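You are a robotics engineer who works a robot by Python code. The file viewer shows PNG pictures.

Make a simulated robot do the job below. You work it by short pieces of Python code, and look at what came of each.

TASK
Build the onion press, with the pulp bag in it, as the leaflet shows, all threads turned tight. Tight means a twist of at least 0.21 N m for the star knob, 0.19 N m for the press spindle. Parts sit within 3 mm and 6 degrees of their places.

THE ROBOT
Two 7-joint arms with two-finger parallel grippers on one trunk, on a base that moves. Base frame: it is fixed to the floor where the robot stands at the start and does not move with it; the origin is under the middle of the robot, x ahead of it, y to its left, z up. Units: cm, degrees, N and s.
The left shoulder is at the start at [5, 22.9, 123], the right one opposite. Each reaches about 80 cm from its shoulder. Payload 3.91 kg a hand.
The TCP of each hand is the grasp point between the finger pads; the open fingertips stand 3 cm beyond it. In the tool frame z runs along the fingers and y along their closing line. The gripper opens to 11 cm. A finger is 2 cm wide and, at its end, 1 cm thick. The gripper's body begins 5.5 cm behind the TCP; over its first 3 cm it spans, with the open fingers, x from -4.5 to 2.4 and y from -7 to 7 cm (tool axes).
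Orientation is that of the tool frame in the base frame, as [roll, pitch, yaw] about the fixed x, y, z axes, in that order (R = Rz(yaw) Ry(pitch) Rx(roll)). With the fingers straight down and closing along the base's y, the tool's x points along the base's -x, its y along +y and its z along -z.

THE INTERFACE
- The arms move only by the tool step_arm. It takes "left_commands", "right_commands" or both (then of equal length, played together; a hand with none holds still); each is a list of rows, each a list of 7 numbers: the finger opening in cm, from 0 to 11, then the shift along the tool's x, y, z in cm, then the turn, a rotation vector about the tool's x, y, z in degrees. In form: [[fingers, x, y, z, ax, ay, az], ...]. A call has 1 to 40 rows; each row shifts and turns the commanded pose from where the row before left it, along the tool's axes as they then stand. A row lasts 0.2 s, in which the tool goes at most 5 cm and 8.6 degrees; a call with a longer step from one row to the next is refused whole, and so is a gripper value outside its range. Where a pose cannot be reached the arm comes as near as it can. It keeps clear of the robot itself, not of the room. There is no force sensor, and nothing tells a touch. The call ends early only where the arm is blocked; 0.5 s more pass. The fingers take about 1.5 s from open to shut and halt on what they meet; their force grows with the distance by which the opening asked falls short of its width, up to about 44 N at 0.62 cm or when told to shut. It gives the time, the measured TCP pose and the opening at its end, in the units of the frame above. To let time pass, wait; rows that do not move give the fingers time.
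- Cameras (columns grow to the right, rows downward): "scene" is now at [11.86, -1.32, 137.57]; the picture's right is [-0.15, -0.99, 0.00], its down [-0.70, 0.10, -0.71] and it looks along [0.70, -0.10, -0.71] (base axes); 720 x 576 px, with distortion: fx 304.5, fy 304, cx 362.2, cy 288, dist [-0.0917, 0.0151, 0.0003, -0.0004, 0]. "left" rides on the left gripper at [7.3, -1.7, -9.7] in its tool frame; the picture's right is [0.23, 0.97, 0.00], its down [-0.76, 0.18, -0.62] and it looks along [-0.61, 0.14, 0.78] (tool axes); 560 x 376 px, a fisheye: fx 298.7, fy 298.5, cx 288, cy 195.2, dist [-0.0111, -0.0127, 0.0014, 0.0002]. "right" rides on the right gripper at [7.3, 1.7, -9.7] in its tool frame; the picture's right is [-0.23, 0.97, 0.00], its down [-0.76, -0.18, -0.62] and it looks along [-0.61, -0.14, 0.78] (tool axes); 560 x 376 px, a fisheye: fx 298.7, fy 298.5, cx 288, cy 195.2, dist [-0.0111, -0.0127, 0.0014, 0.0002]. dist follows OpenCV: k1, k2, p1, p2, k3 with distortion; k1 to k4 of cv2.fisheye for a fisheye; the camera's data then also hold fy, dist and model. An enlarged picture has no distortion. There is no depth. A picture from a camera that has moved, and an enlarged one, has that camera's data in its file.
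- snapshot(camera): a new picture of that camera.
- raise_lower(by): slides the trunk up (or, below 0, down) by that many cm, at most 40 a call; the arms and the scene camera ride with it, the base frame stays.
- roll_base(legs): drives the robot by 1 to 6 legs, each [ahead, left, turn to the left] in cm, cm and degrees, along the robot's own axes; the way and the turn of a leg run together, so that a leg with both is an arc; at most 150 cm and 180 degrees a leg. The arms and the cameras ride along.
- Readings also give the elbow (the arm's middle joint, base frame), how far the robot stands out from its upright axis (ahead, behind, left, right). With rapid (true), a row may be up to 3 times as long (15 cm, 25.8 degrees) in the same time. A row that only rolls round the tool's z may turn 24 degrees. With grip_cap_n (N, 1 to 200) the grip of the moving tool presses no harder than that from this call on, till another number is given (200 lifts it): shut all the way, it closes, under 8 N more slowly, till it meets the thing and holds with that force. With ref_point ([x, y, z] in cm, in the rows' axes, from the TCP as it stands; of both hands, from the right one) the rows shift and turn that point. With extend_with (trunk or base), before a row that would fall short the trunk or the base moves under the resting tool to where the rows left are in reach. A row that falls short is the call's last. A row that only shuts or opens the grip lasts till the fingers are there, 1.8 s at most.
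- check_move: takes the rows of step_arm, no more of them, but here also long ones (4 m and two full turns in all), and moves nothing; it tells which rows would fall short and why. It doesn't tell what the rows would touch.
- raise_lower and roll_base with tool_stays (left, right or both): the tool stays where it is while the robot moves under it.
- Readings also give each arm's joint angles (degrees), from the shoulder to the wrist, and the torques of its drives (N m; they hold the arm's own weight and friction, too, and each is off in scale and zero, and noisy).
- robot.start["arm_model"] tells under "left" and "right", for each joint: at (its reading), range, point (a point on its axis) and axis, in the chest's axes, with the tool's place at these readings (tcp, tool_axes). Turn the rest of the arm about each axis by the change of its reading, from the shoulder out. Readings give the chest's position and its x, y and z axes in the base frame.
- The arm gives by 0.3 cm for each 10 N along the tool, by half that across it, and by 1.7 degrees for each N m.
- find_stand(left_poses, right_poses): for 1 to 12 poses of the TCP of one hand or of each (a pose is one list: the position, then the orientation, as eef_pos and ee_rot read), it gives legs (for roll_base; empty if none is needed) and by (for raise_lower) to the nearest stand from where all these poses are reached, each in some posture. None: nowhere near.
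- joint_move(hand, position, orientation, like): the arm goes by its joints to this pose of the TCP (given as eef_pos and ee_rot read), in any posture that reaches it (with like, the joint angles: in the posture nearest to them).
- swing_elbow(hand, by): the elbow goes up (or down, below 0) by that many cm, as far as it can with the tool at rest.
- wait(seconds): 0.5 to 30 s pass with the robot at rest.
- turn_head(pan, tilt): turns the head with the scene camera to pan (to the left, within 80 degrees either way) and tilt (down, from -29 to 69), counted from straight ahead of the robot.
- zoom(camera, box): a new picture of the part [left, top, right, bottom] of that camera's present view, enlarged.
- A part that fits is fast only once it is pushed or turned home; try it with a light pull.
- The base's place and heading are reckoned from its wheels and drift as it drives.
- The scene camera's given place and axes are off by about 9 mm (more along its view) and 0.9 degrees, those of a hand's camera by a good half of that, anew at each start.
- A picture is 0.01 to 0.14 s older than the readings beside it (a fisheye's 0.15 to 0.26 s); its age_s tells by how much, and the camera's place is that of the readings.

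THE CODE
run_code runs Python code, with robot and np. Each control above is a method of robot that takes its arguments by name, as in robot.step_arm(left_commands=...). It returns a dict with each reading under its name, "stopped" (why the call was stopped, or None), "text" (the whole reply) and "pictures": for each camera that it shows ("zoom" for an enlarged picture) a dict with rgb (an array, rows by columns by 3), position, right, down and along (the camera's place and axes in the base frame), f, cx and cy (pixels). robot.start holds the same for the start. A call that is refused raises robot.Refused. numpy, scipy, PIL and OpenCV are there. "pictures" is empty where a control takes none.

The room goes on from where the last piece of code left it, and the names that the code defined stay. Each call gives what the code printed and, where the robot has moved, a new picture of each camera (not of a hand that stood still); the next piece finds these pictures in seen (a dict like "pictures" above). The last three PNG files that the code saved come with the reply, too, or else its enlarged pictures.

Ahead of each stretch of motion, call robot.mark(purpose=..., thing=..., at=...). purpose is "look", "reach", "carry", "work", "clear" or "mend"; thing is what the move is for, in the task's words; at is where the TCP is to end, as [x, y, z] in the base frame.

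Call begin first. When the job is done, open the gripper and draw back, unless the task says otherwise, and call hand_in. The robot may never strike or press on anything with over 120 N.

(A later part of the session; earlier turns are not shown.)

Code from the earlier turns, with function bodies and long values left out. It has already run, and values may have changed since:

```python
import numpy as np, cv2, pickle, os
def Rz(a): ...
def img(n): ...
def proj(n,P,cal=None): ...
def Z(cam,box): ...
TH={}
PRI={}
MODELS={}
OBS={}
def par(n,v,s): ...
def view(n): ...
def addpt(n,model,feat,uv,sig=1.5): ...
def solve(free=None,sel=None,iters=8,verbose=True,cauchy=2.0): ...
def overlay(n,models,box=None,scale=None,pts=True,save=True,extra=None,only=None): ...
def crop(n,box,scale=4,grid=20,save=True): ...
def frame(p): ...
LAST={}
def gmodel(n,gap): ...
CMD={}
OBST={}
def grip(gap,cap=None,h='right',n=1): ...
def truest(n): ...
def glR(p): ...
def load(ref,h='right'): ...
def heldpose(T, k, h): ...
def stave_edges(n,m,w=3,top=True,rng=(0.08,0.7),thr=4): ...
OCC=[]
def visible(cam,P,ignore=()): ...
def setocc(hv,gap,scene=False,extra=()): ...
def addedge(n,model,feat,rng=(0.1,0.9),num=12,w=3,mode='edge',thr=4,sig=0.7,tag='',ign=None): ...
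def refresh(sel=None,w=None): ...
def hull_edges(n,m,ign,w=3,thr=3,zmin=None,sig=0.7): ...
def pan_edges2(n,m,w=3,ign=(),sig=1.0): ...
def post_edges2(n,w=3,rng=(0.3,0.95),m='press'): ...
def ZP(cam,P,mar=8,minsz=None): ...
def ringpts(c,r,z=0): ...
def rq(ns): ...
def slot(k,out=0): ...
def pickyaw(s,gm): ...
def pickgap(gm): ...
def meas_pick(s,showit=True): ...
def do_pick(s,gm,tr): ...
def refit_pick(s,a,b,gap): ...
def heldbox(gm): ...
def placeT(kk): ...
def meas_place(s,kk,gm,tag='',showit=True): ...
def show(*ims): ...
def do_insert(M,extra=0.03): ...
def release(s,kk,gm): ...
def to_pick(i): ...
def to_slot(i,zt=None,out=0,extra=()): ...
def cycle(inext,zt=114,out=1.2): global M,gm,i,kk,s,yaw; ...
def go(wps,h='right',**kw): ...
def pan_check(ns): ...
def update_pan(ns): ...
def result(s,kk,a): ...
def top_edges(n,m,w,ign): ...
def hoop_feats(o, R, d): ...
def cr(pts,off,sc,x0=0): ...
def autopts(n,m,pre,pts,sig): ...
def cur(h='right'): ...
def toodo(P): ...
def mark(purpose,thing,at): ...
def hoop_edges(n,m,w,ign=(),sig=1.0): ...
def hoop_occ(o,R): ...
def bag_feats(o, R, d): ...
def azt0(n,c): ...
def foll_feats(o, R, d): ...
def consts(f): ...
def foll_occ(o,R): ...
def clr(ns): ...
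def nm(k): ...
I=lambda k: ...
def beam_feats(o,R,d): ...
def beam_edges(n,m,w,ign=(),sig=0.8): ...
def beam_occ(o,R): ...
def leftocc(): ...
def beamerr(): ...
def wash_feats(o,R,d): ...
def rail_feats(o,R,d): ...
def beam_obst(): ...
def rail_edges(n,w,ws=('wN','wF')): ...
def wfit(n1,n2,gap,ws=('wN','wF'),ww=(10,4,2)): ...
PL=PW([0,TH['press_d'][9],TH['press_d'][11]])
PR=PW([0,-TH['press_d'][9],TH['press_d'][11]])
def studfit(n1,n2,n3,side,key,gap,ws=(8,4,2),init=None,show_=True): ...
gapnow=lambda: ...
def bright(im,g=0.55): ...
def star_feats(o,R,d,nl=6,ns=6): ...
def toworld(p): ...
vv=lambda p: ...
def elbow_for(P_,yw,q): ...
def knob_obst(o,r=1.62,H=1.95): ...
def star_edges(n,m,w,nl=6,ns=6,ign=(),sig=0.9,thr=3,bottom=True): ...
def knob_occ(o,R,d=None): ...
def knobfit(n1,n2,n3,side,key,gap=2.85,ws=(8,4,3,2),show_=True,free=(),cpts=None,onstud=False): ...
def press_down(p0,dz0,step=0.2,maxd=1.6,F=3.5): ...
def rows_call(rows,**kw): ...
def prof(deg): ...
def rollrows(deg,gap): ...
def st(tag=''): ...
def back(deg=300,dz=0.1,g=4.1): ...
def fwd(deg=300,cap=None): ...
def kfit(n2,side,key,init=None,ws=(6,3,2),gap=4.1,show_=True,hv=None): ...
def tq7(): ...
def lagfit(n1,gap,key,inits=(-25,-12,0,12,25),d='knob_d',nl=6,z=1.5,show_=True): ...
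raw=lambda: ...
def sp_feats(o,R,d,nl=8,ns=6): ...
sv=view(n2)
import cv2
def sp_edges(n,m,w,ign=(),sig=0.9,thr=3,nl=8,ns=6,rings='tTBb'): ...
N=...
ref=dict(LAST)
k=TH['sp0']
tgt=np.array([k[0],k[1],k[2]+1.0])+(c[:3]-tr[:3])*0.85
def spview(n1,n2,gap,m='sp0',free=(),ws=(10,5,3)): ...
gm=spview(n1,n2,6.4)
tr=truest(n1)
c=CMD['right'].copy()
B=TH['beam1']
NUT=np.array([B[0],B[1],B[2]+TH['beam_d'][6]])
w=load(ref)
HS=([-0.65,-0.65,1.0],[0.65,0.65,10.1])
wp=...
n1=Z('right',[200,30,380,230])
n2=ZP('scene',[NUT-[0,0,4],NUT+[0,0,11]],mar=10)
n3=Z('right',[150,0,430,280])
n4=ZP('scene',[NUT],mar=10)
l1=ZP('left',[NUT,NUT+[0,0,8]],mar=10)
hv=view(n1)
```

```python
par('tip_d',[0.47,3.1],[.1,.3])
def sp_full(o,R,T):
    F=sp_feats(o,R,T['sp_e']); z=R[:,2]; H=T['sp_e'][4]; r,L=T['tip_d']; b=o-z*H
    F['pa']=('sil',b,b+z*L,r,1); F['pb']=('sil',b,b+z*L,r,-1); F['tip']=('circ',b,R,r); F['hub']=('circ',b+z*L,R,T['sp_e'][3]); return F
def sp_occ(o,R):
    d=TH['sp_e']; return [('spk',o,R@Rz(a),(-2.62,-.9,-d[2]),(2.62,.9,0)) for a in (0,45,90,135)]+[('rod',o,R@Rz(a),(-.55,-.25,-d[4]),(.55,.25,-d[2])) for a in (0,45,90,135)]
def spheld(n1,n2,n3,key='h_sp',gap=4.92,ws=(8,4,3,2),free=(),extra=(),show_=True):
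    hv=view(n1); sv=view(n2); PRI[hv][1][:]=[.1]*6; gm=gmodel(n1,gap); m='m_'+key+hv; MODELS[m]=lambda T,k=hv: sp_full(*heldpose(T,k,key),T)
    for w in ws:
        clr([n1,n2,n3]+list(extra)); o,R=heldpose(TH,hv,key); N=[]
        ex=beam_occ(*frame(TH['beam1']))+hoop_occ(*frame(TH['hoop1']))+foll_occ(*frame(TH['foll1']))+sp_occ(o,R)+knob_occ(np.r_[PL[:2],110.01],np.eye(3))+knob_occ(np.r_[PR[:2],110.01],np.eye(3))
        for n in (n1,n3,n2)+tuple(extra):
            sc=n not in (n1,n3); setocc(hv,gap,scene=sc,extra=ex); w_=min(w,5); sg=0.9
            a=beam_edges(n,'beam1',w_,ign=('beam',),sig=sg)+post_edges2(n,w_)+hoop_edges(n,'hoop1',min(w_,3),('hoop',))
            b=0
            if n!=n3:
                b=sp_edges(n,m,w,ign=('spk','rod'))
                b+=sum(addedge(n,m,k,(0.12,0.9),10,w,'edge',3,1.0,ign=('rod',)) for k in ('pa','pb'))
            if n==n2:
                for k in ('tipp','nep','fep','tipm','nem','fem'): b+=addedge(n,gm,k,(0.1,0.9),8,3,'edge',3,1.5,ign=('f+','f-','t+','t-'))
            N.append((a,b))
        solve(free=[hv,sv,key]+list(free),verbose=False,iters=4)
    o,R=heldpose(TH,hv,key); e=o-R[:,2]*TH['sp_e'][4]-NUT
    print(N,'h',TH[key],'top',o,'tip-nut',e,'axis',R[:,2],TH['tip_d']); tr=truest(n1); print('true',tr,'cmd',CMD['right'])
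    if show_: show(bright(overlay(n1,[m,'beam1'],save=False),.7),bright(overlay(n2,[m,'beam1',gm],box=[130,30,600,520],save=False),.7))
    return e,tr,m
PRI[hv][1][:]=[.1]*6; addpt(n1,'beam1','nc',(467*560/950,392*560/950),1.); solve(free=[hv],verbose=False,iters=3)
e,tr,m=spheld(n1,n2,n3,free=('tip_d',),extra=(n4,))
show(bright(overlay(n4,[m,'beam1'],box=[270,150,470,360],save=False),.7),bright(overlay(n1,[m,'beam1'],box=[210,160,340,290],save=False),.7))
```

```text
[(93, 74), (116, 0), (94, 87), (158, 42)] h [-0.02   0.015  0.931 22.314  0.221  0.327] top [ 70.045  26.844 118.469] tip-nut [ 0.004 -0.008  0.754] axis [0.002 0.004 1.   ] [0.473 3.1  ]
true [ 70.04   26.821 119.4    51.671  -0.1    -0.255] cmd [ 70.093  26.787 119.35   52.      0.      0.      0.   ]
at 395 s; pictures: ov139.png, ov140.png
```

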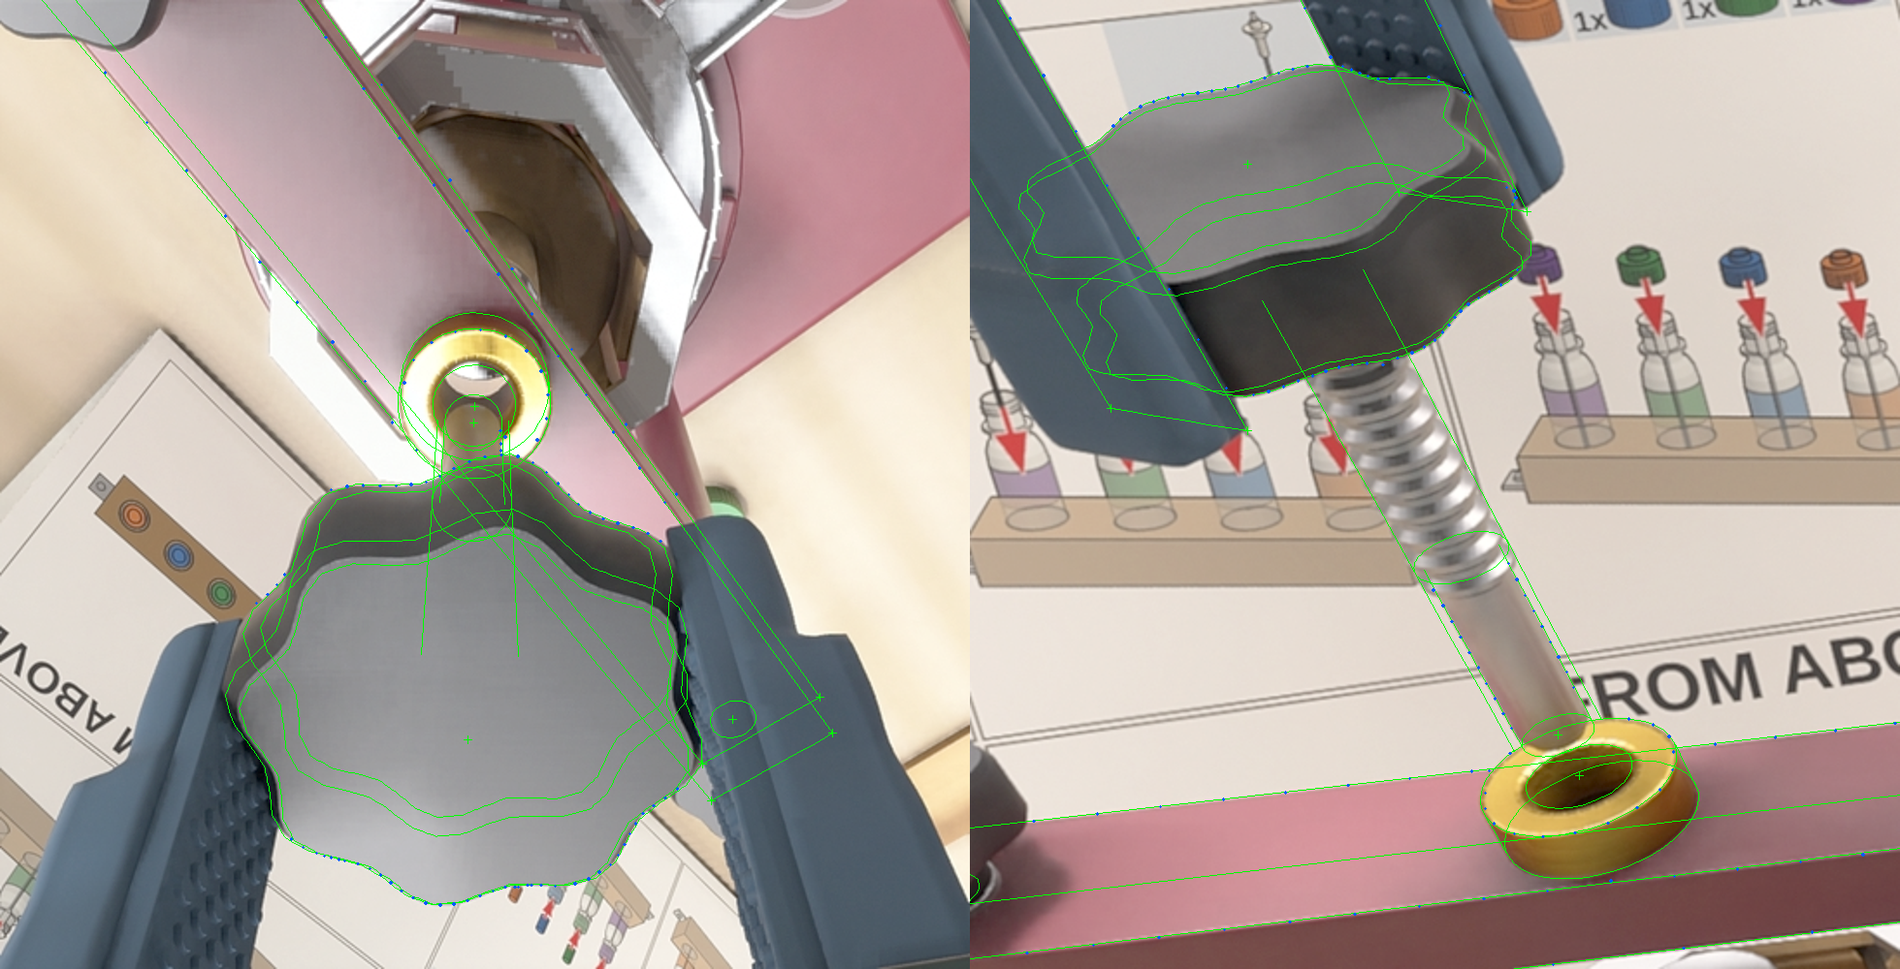

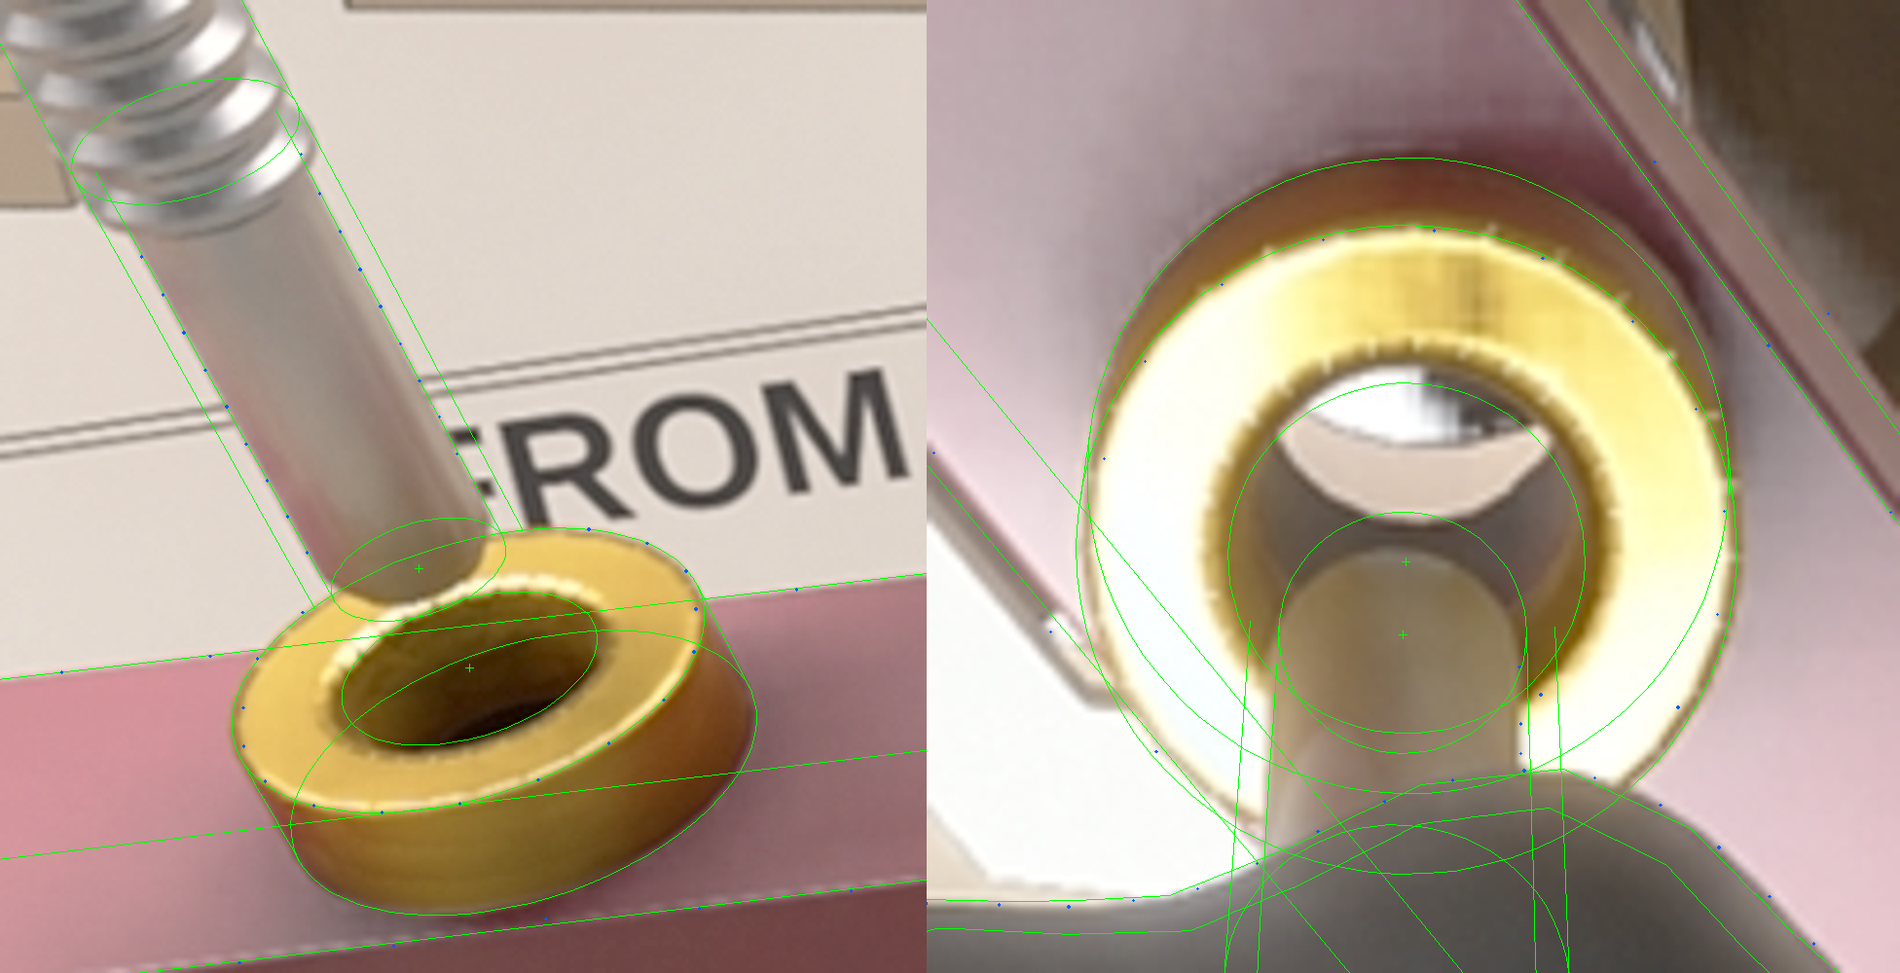

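```python
ref=dict(LAST); c=CMD['right'].copy(); p0=c[:3]-[e[0],e[1],0]
go([dict(p=p0-[0,0,1.3])],v=0.7,check=False,settle=0,tol=0.8); w=load(ref); print(w.round(2)); assert w[2]<4
go([dict(p=p0-[0,0,3.3])],v=0.7,check=False,settle=0,tol=0.8); w=load(ref); print(w.round(2))
d=3.3
while w[2]<3.5 and d<5.0:
    d+=0.22; go([dict(p=p0-[0,0,d])],v=0.4,check=False,settle=0,tol=0.8); w=load(ref); print(round(d,2),w.round(2))
n1=Z('right',[200,30,380,230]); n2=ZP('scene',[NUT-[0,0,5],NUT+[0,0,8]],mar=10); n3=Z('right',[150,0,430,280])
e,tr,m=spheld(n1,n2,n3,ws=(6,4,3))
```

```text
t 396.0 pos [ 70.19   26.687 118.06 ] yaw 51.45 zaxis [ 0.003 -0.002 -1.   ] gap 4.92 q [104.4, 19.6, -88.1, 70.7, -79.4, 100.8, -161.2] tq [15.46, -0.27, 6.4, -1.1, -0.19, -0.17, -0.1] chest z 123.61 
[-2.15 -0.46 -0.51  0.2  -0.26 -0.01]
t 397.1 pos [ 70.1    26.657 116.2  ] yaw 51.45 zaxis [ 0.005 -0.002 -1.   ] gap 4.97 q [102.6, 20.3, -88.8, 72.5, -80.6, 98.8, -160.4] tq [15.63, 0.47, 6.64, -0.34, -0.01, -0.05, -0.03] chest z 123.6 
[ 4.42  2.66  0.26 -0.44  0.76  0.05]
t 397.6 pos [ 70.1    26.727 115.91 ] yaw 51.65 zaxis [ 0.002 -0.004 -1.   ] gap 4.93 q [102.5, 20.3, -88.9, 72.6, -80.5, 98.8, -160.4] tq [15.85, 0.89, 6.41, -1.94, -1.0, -0.5, -0.11] chest z 123.7 
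3.52 [-4.67  1.31 -0.19  0.02  0.1  -0.03]
t 398.0 pos [ 70.1    26.737 115.91 ] yaw 51.65 zaxis [ 0.002 -0.004 -1.   ] gap 4.93 q [102.4, 20.3, -88.8, 72.6, -80.6, 98.8, -160.4] tq [13.45, -0.02, 5.35, -1.36, -0.7, -0.8, -0.06] chest z 123.71 
3.74 [-3.88 -0.3   4.81 -0.1   0.18  0.02]
576_zoom right [200  30 380 230]
577_zoom scene [134. 206. 234. 306.]
578_zoom right [150   0 430 280]
[(77, 72), (100, 0), (124, 76)] h [-0.001  0.012  0.927 22.375  0.383  0.373] top [ 69.973  26.783 114.994] tip-nut [-0.12  -0.057 -2.721] axis [0.008 0.002 1.   ] [0.473 3.1  ]
true [ 69.98   26.776 115.92   51.791  -0.086  -0.084] cmd [ 70.089  26.795 115.61   52.      0.      0.      0.   ]
at 398 s; pictures: scene, right, ov141.png
```

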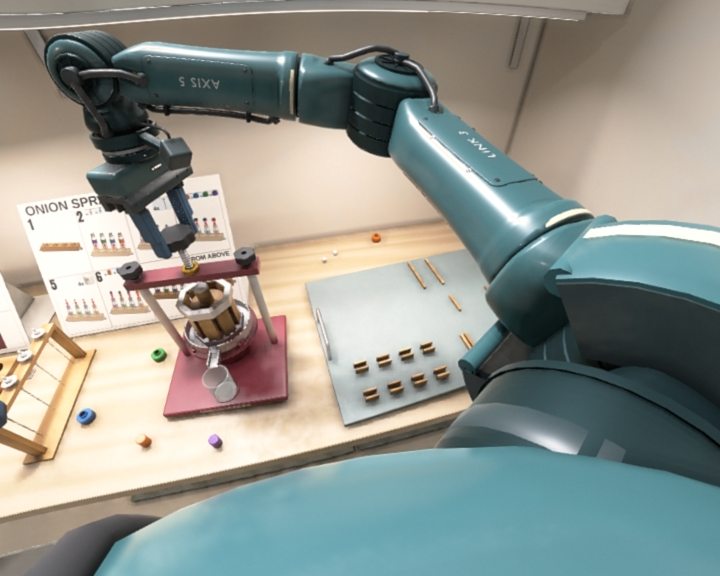

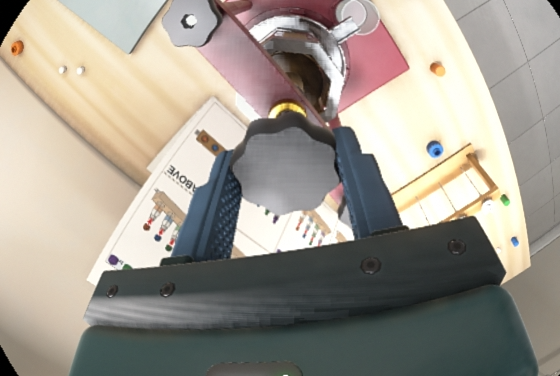

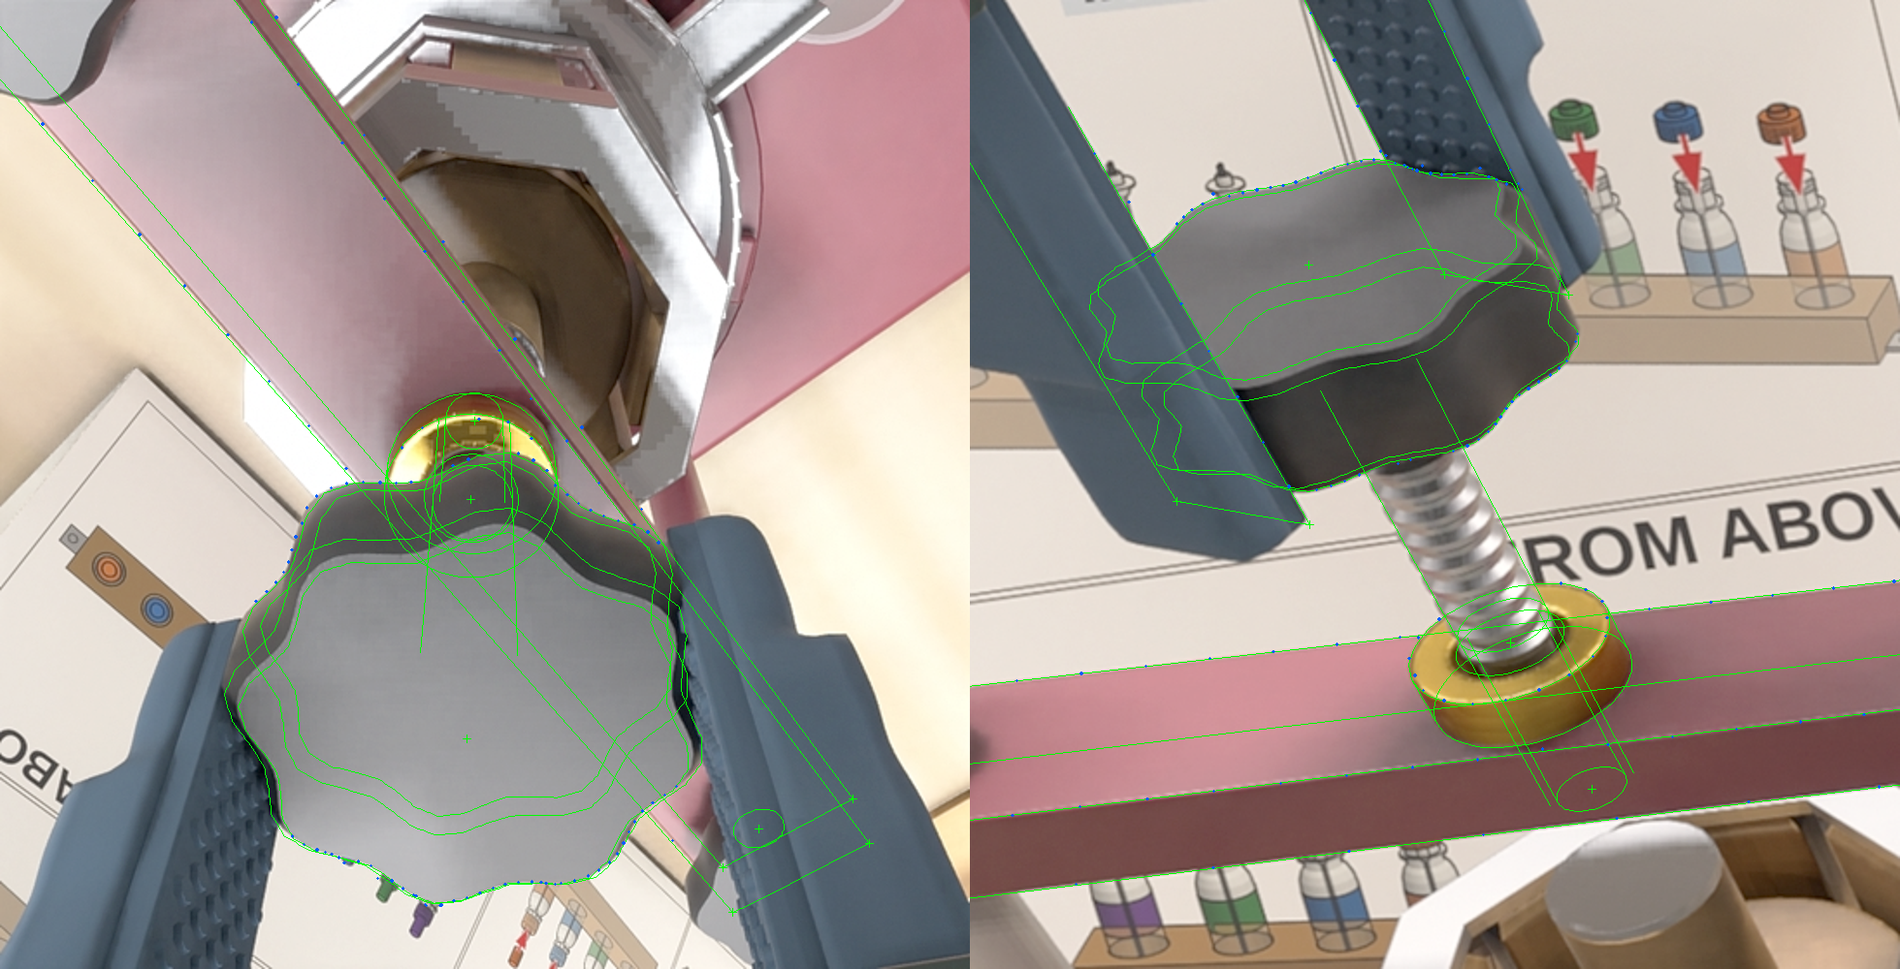

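```python
mark('work','press spindle',[NUT[0],NUT[1],114.2])
rows_call(rollrows(315,0)); st('stroke 1')
def spfit(n2,key,z,yaw,hv,gap,ws=(10,4,2),show_=True,fkey=None):
    sv=view(n2)
    if key not in TH: par(key,[NUT[0],NUT[1],z,yaw,0,0],[.03,.03,.5,20,.3,.3]); MODELS[key]=lambda T,k=key: sp_full(*frame(T[k]),T)
    if fkey and fkey not in TH: par(fkey,TH['foll1'].copy(),[.03,.03,.6,.01,.5,.5]); MODELS[fkey]=lambda T,k=fkey: foll_feats(*frame(T[k]),T['foll_d'])
    for w in ws:
        clr([n2]); ex=beam_occ(*frame(TH['beam1']))+hoop_occ(*frame(TH['hoop1']))+sp_occ(*frame(TH[key]))+foll_occ(*frame(TH[fkey or 'foll1']))+knob_occ(np.r_[PL[:2],110.01],np.eye(3))+knob_occ(np.r_[PR[:2],110.01],np.eye(3))
        setocc(hv,gap,scene=True,extra=ex)
        a=beam_edges(n2,'beam1',min(w,4),ign=('beam',))+post_edges2(n2,min(w,4))+hoop_edges(n2,'hoop1',3,('hoop',)); b=sp_edges(n2,key,w,ign=('spk','rod')); c_=0
        if fkey: c_=addedge(n2,fkey,'top',(0,1),24,w,'edge',3,0.8,ign=('fstem',))+addedge(n2,fkey,'dt',(0,1),40,w,'edge',3,0.8,ign=('fdisc',))
        solve(free=[sv,key]+([fkey] if fkey else []),verbose=False,iters=4)
    print(a,b,c_,key,TH[key],TH[fkey] if fkey else '')
    if show_: show(bright(overlay(n2,[key]+([fkey] if fkey else []),box=[150,20,570,570],save=False),.7),bright(crop(n2,[150,20,570,570],scale=1.8,grid=0,save=False),.7))
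n2=ZP('scene',[NUT-[0,0,6],NUT+[0,0,6]],mar=10); n1=Z('right',[200,30,380,230])
spfit(n2,'sp_1',114.7,52-315+22.4,view(n1),4.92,fkey='f_1')
```

```text
stroke 1 t 401.4 pos [ 70.15  26.68 115.68] cmdz 115.61 yaw lag -0.15 q7 150.7 tq7 0.02 gap 4.93 F [-9.55 -0.92 -2.66  0.31 -0.94  0.17]
581_zoom scene [139. 214. 239. 314.]
582_zoom right [200  30 380 230]
149 52 28 sp_1 [  70.027   26.821  114.593 -240.19    -0.069    0.043] [ 69.851  26.839 104.295  -0.     -0.109   0.193]
at 401 s; pictures: scene, right, ov142.png
```

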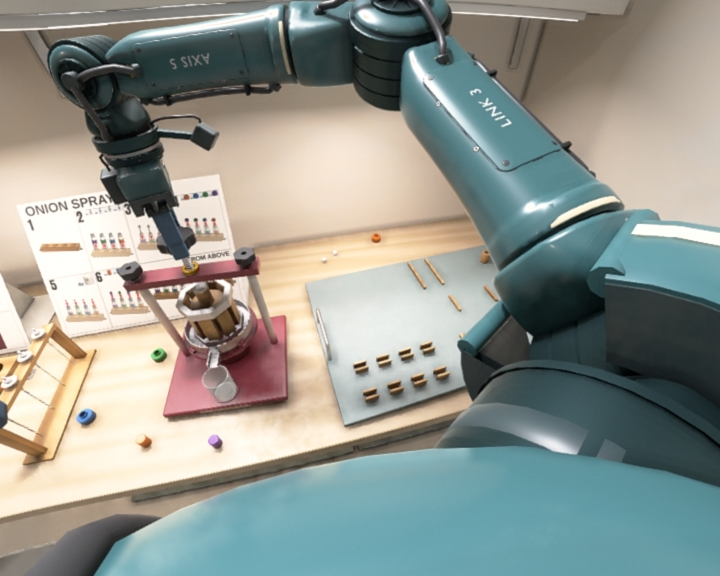

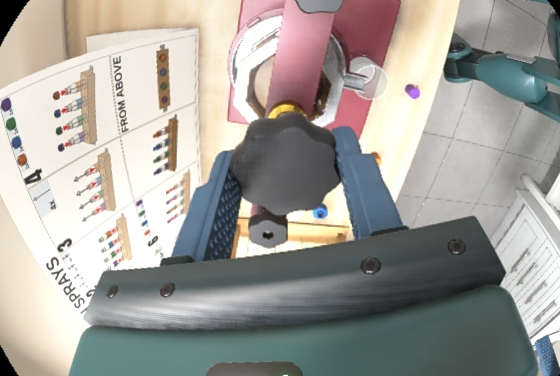

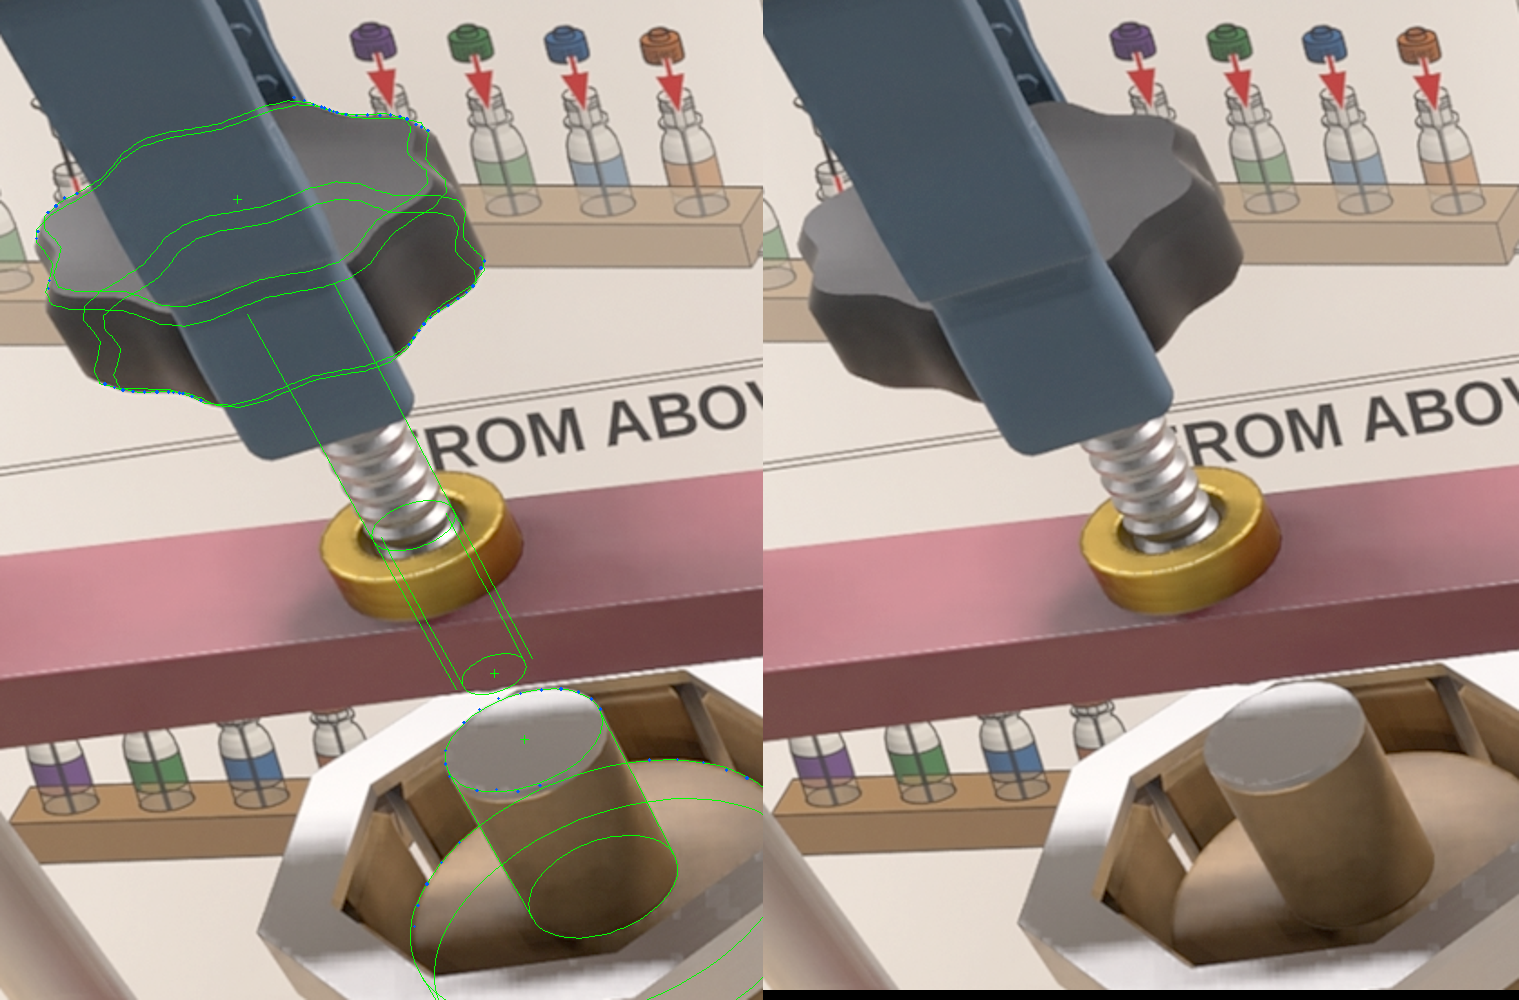

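```python
print(toworld(LAST['right_elbow']))
back(315,dz=0.12,g=6.3); st('back')
n2=ZP('scene',[NUT-[0,0,6],NUT+[0,0,6]],mar=10); n1=Z('right',[200,30,380,230])
spfit(n2,'sp_2',114.6,52+22.4,view(n1),6.3,fkey='f_2')
```

```text
[ 56.979  -0.589 135.75 ]
back t 405.3 pos [ 70.23  26.77 115.56] cmdz 115.49 yaw lag -0.15 q7 -160.5 tq7 -0.02 gap 6.32 F [ 6.27  2.94  1.64 -0.68  1.2   0.06]
585_zoom scene [139. 214. 239. 314.]
586_zoom right [200  30 380 230]
148 66 29 sp_2 [ 70.02   26.816 114.587  74.161  -0.107   0.179] [ 69.85   26.84  104.29   -0.     -0.14    0.117]
at 405 s; pictures: scene, right, ov143.png
```

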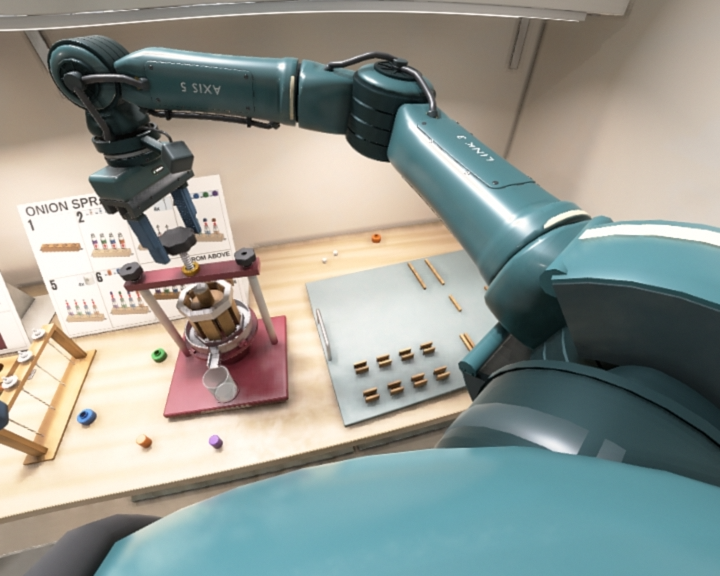

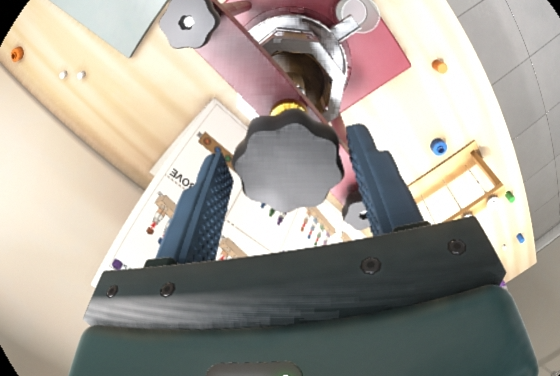

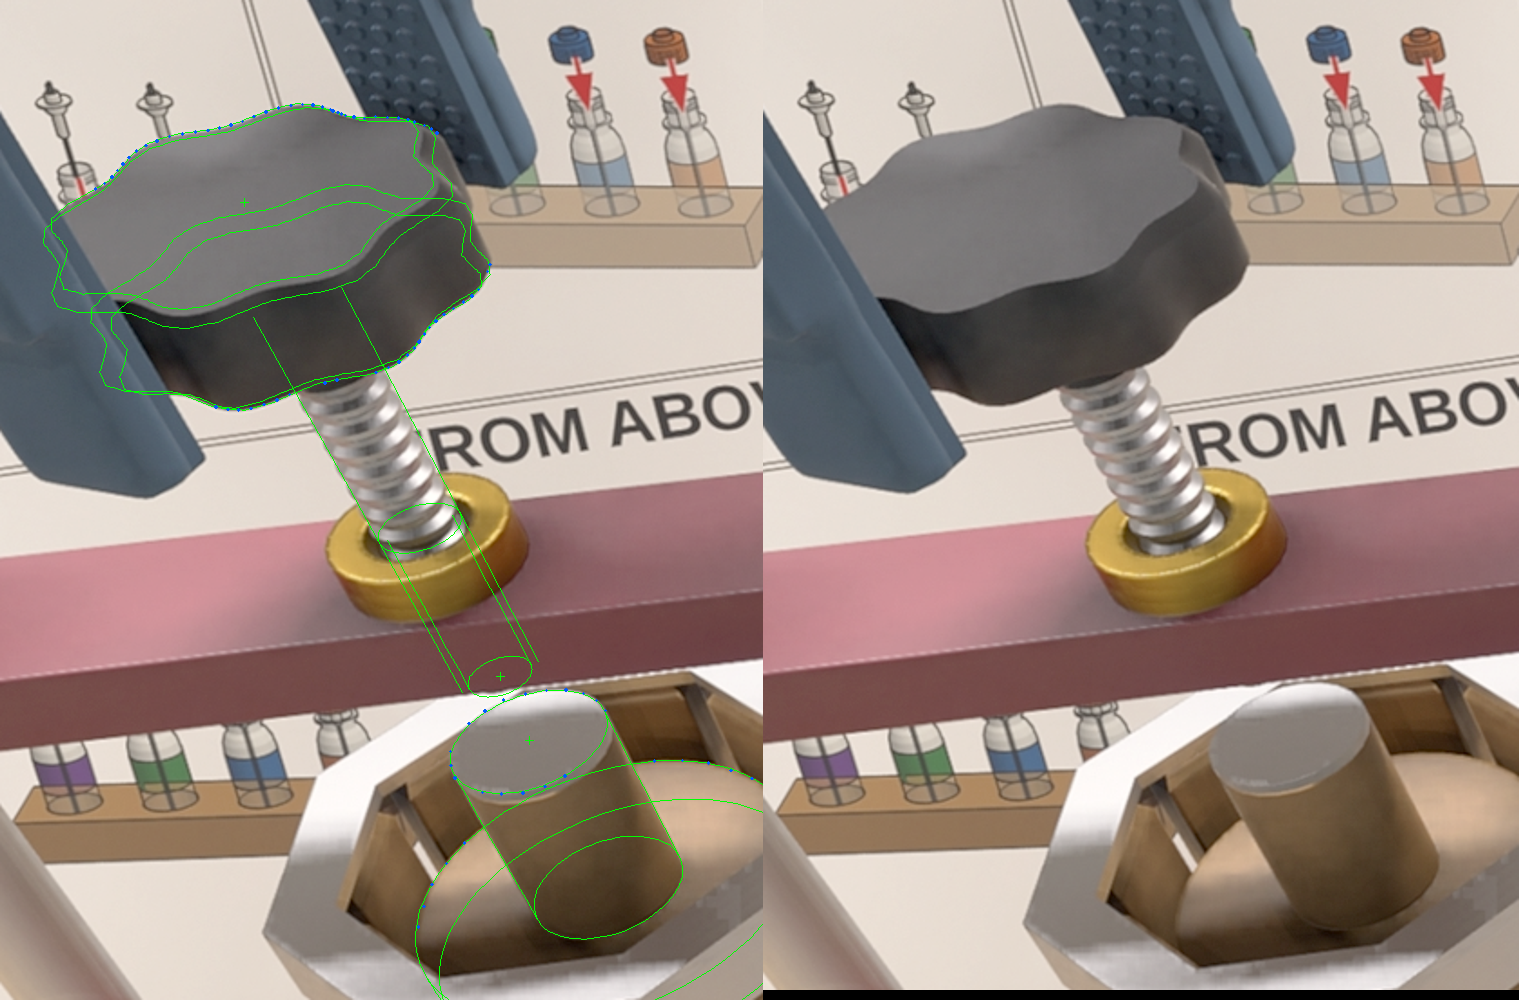

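```python
PITCH=0.46; SCREW=[True]
def screw(deg,close=False):
    pre=[[0,0,0,0,0,0,0]] if close else []; dz=PITCH*deg/360
    if SCREW[0]:
        try: return rows_call(pre+[[0,0,0,PITCH*x/360,0,0,x] for x in prof(deg)])
        except robot.Refused as ex: print('refused',ex); SCREW[0]=False
    pr=prof(deg); h=len(pr)//2
    if abs(deg)<=8.5: return rows_call(pre+[[0,0,0,dz,0,0,deg]])
    if len(pr)<4: return rows_call(pre+[[0,0,0,dz,0,0,8]]+[[0,0,0,0,0,0,x] for x in prof(deg-8)])
    mid=prof(deg-16)
    return rows_call(pre+[[0,0,0,dz/2,0,0,8]]+[[0,0,0,0,0,0,x] for x in mid]+[[0,0,0,dz/2,0,0,8]])
screw(315,True); st('stroke 2'); assert abs(tq7())<0.15
back(315,dz=0.0,g=6.3); st('back')
n2=ZP('scene',[NUT-[0,0,6],NUT+[0,0,6]],mar=10); n1=Z('right',[200,30,380,230])
spfit(n2,'sp_3',114.19,52+22.4,view(n1),6.3,fkey='f_3')
```

```text
stroke 2 t 409.8 pos [ 70.14  26.74 115.27] cmdz 115.09 yaw lag -0.15 q7 150.4 tq7 0.00 gap 4.95 F [-14.57  -0.31  -0.59   1.04  -2.15   0.18]
back t 413.6 pos [ 70.1   26.71 115.15] cmdz 115.09 yaw lag 0.15 q7 -160.5 tq7 -0.02 gap 6.35 F [ 5.56  2.52  1.66 -0.63  1.    0.05]
590_zoom scene [139. 214. 239. 314.]
591_zoom right [200  30 380 230]
154 62 22 sp_3 [ 70.021  26.819 114.241  74.245  -0.065   0.186] [ 69.849  26.84  104.288  -0.     -0.149   0.117]
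at 414 s; pictures: scene, right, ov144.png
```

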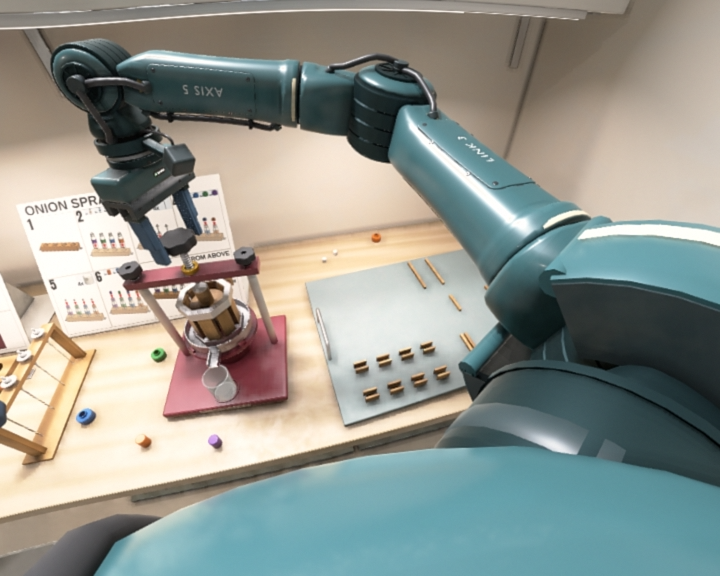

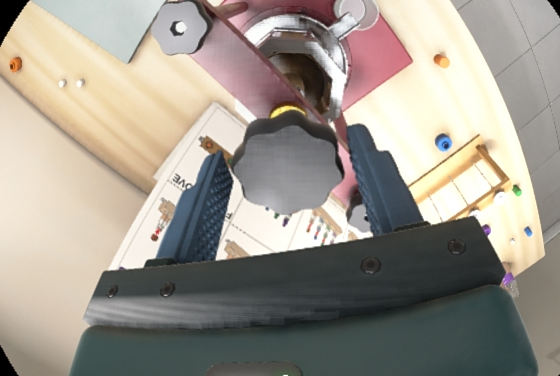

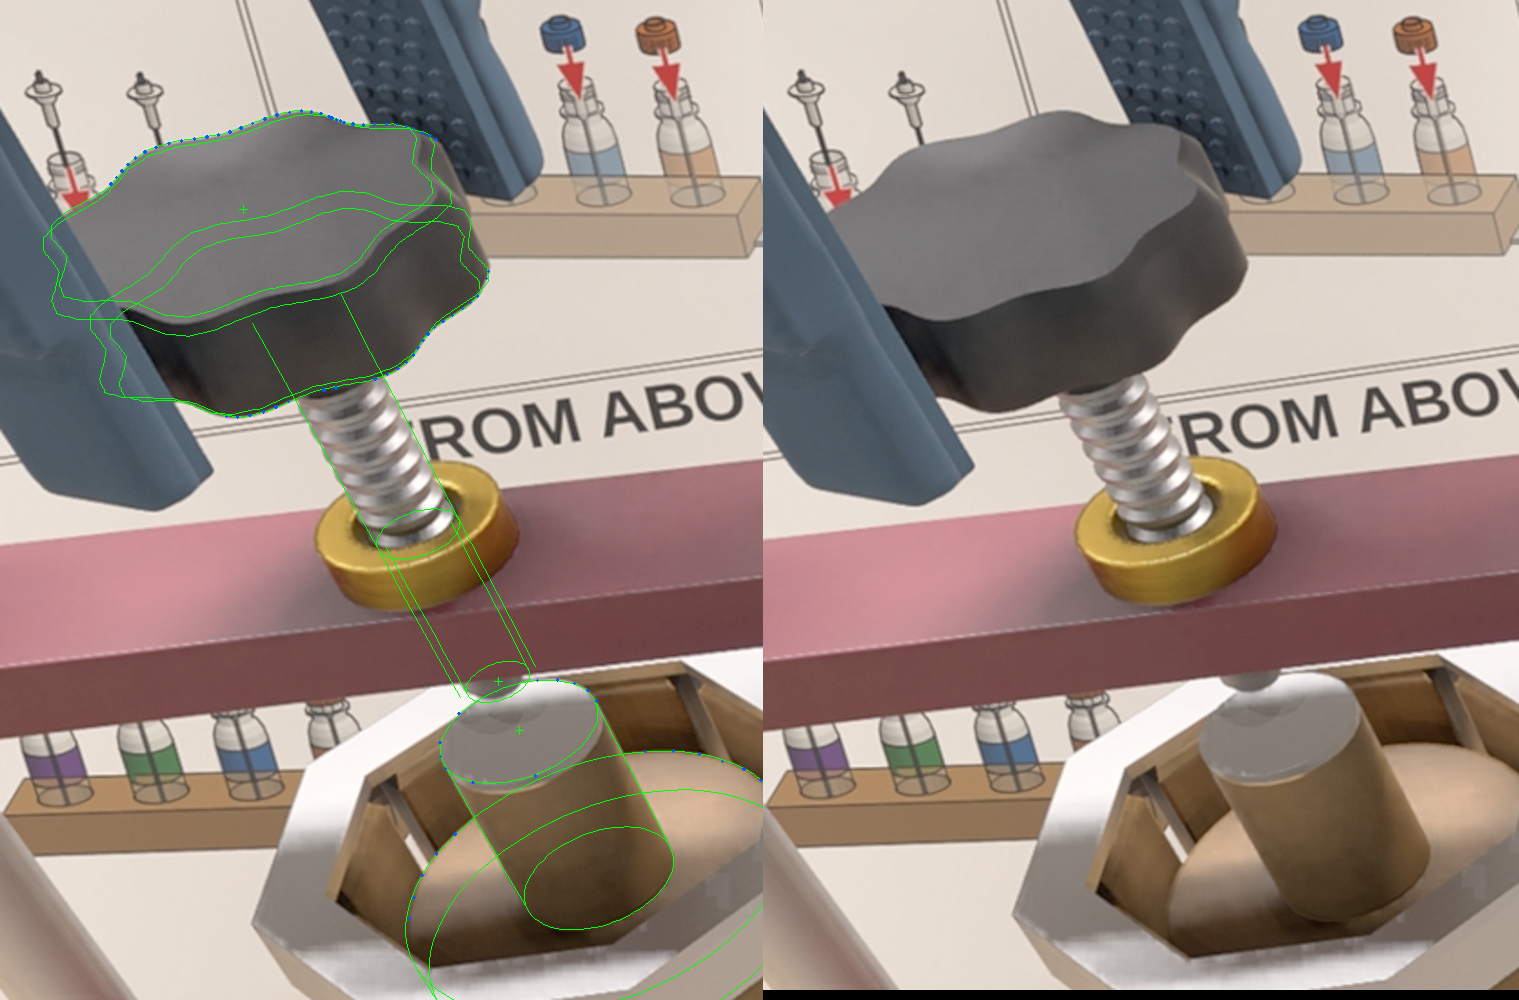

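```python
PITCH=0.4
screw(315,True); st('stroke 3'); assert abs(tq7())<0.15
back(315,dz=0.0,g=6.3)
screw(225,True); st('stroke 4a')
if tq7()<0.12:
    screw(45); st('4b')
    if tq7()<0.14:
        screw(45); st('4c')
n2=ZP('scene',[NUT-[0,0,6],NUT+[0,0,6]],mar=10); n1=Z('right',[200,30,380,230])
spfit(n2,'sp_4',113.54,CMD['right'][3]+22.4,view(n1),4.95,fkey='f_4')
```

```text
stroke 3 t 418.1 pos [ 70.1   26.72 114.87] cmdz 114.74 yaw lag -0.35 q7 151.1 tq7 0.02 gap 4.90 F [-10.24  -0.35  -1.97   0.75  -1.4    0.2 ]
stroke 4a t 425.8 pos [ 70.21  26.65 114.66] cmdz 114.49 yaw lag -0.65 q7 63.3 tq7 0.00 gap 4.93 F [-8.71  0.04 -1.37  0.7  -0.45  0.13]
4b t 426.5 pos [ 70.22  26.68 114.61] cmdz 114.44 yaw lag -0.25 q7 107.4 tq7 0.03 gap 4.93 F [-9.87  1.39 -2.36  0.64 -1.26  0.16]
4c t 427.5 pos [ 70.18  26.83 114.56] cmdz 114.39 yaw lag -0.15 q7 151.1 tq7 0.04 gap 4.93 F [-8.11  2.93 -2.65  0.06 -0.81  0.15]
598_zoom scene [138. 214. 238. 314.]
599_zoom right [200  30 380 230]
145 46 23 sp_4 [  70.029   26.82   113.543 -240.561   -0.038    0.162] [ 69.851  26.838 104.293  -0.     -0.128   0.203]
at 427 s; pictures: scene, right, ov145.png
```

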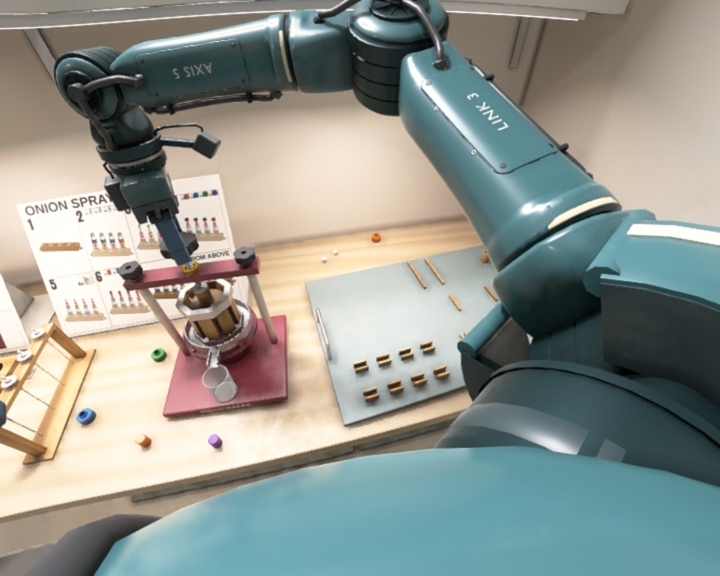

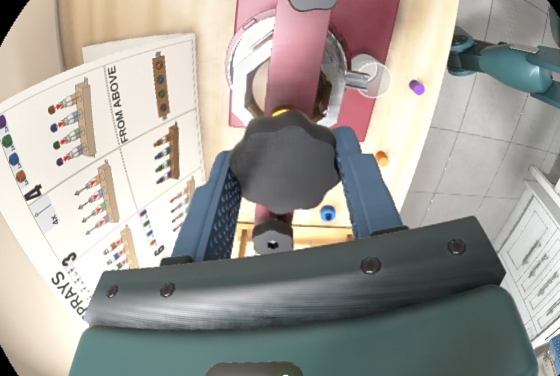

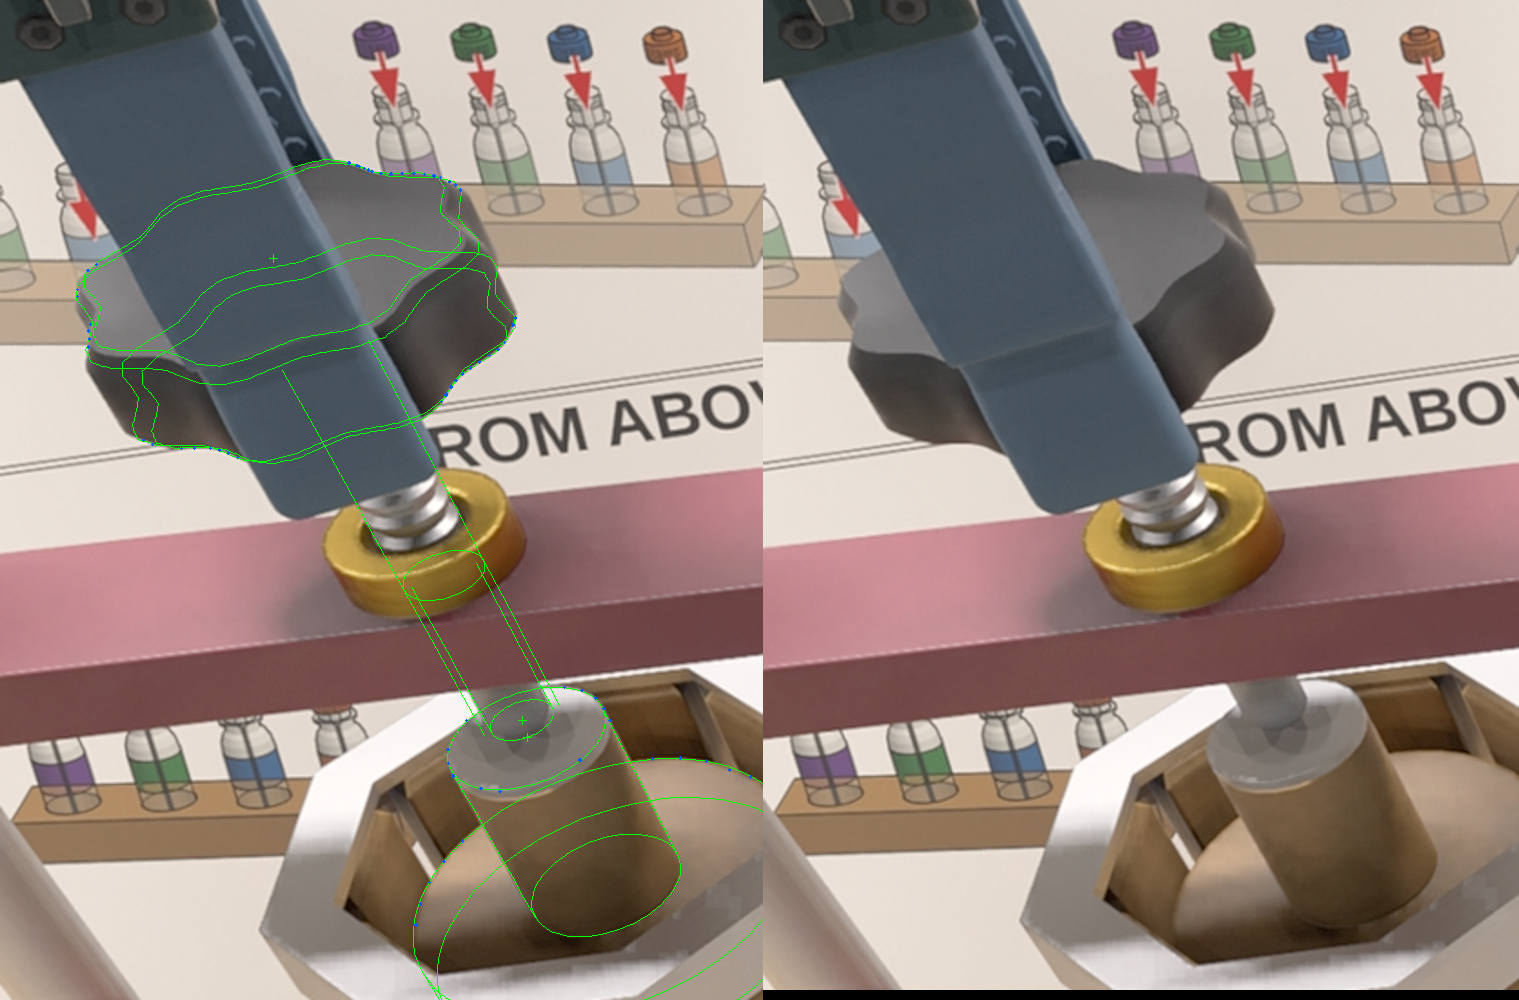

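```python
back(315,dz=0.0,g=6.3)
screw(90,True); tot=90; st(str(tot))
while raw()<0.29 and tot<=305:
    s_=22.5 if raw()<0.15 else 10; s_=min(s_,315-tot)
    screw(s_); tot+=s_; st(str(tot))
n2=ZP('scene',[NUT-[0,0,6],NUT+[0,0,6]],mar=10); n1=Z('right',[200,30,380,230])
spfit(n2,'sp_5',113.54-0.4*tot/360,CMD['right'][3]+22.4,view(n1),4.95,fkey='f_5')
```

```text
90 t 433.8 pos [ 70.16  26.67 114.52] cmdz 114.29 yaw lag -0.15 q7 -70.7 tq7 0.00 gap 4.96 F [ 1.32  3.35 -0.58 -0.33  0.71  0.1 ]
112.5 t 434.4 pos [ 70.15  26.66 114.49] cmdz 114.26 yaw lag -0.55 q7 -47.9 tq7 0.04 gap 4.96 F [-6.71 -0.88 -3.49  0.27 -0.39  0.14]
135.0 t 435.2 pos [ 70.12  26.65 114.47] cmdz 114.24 yaw lag -0.35 q7 -25.9 tq7 0.02 gap 4.96 F [-3.02  0.59 -3.12  0.01  0.22  0.11]
157.5 t 435.8 pos [ 70.05  26.7  114.39] cmdz 114.21 yaw lag -0.35 q7 -3.5 tq7 0.09 gap 4.96 F [-6.71 -0.73 -3.2   0.38 -0.46  0.19]
180.0 t 436.3 pos [ 70.03  26.72 114.36] cmdz 114.19 yaw lag 0.55 q7 18.1 tq7 0.33 gap 4.96 F [-4.44 -0.33 -1.25  0.32  0.03  0.43]
607_zoom scene [138. 213. 238. 313.]
608_zoom right [200  30 380 230]
145 50 24 sp_5 [  70.027   26.821  113.341 -104.601   -0.113    0.259] [ 69.851  26.838 104.304  -0.     -0.17    0.319]
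at 436 s; pictures: scene, right, ov146.png
```

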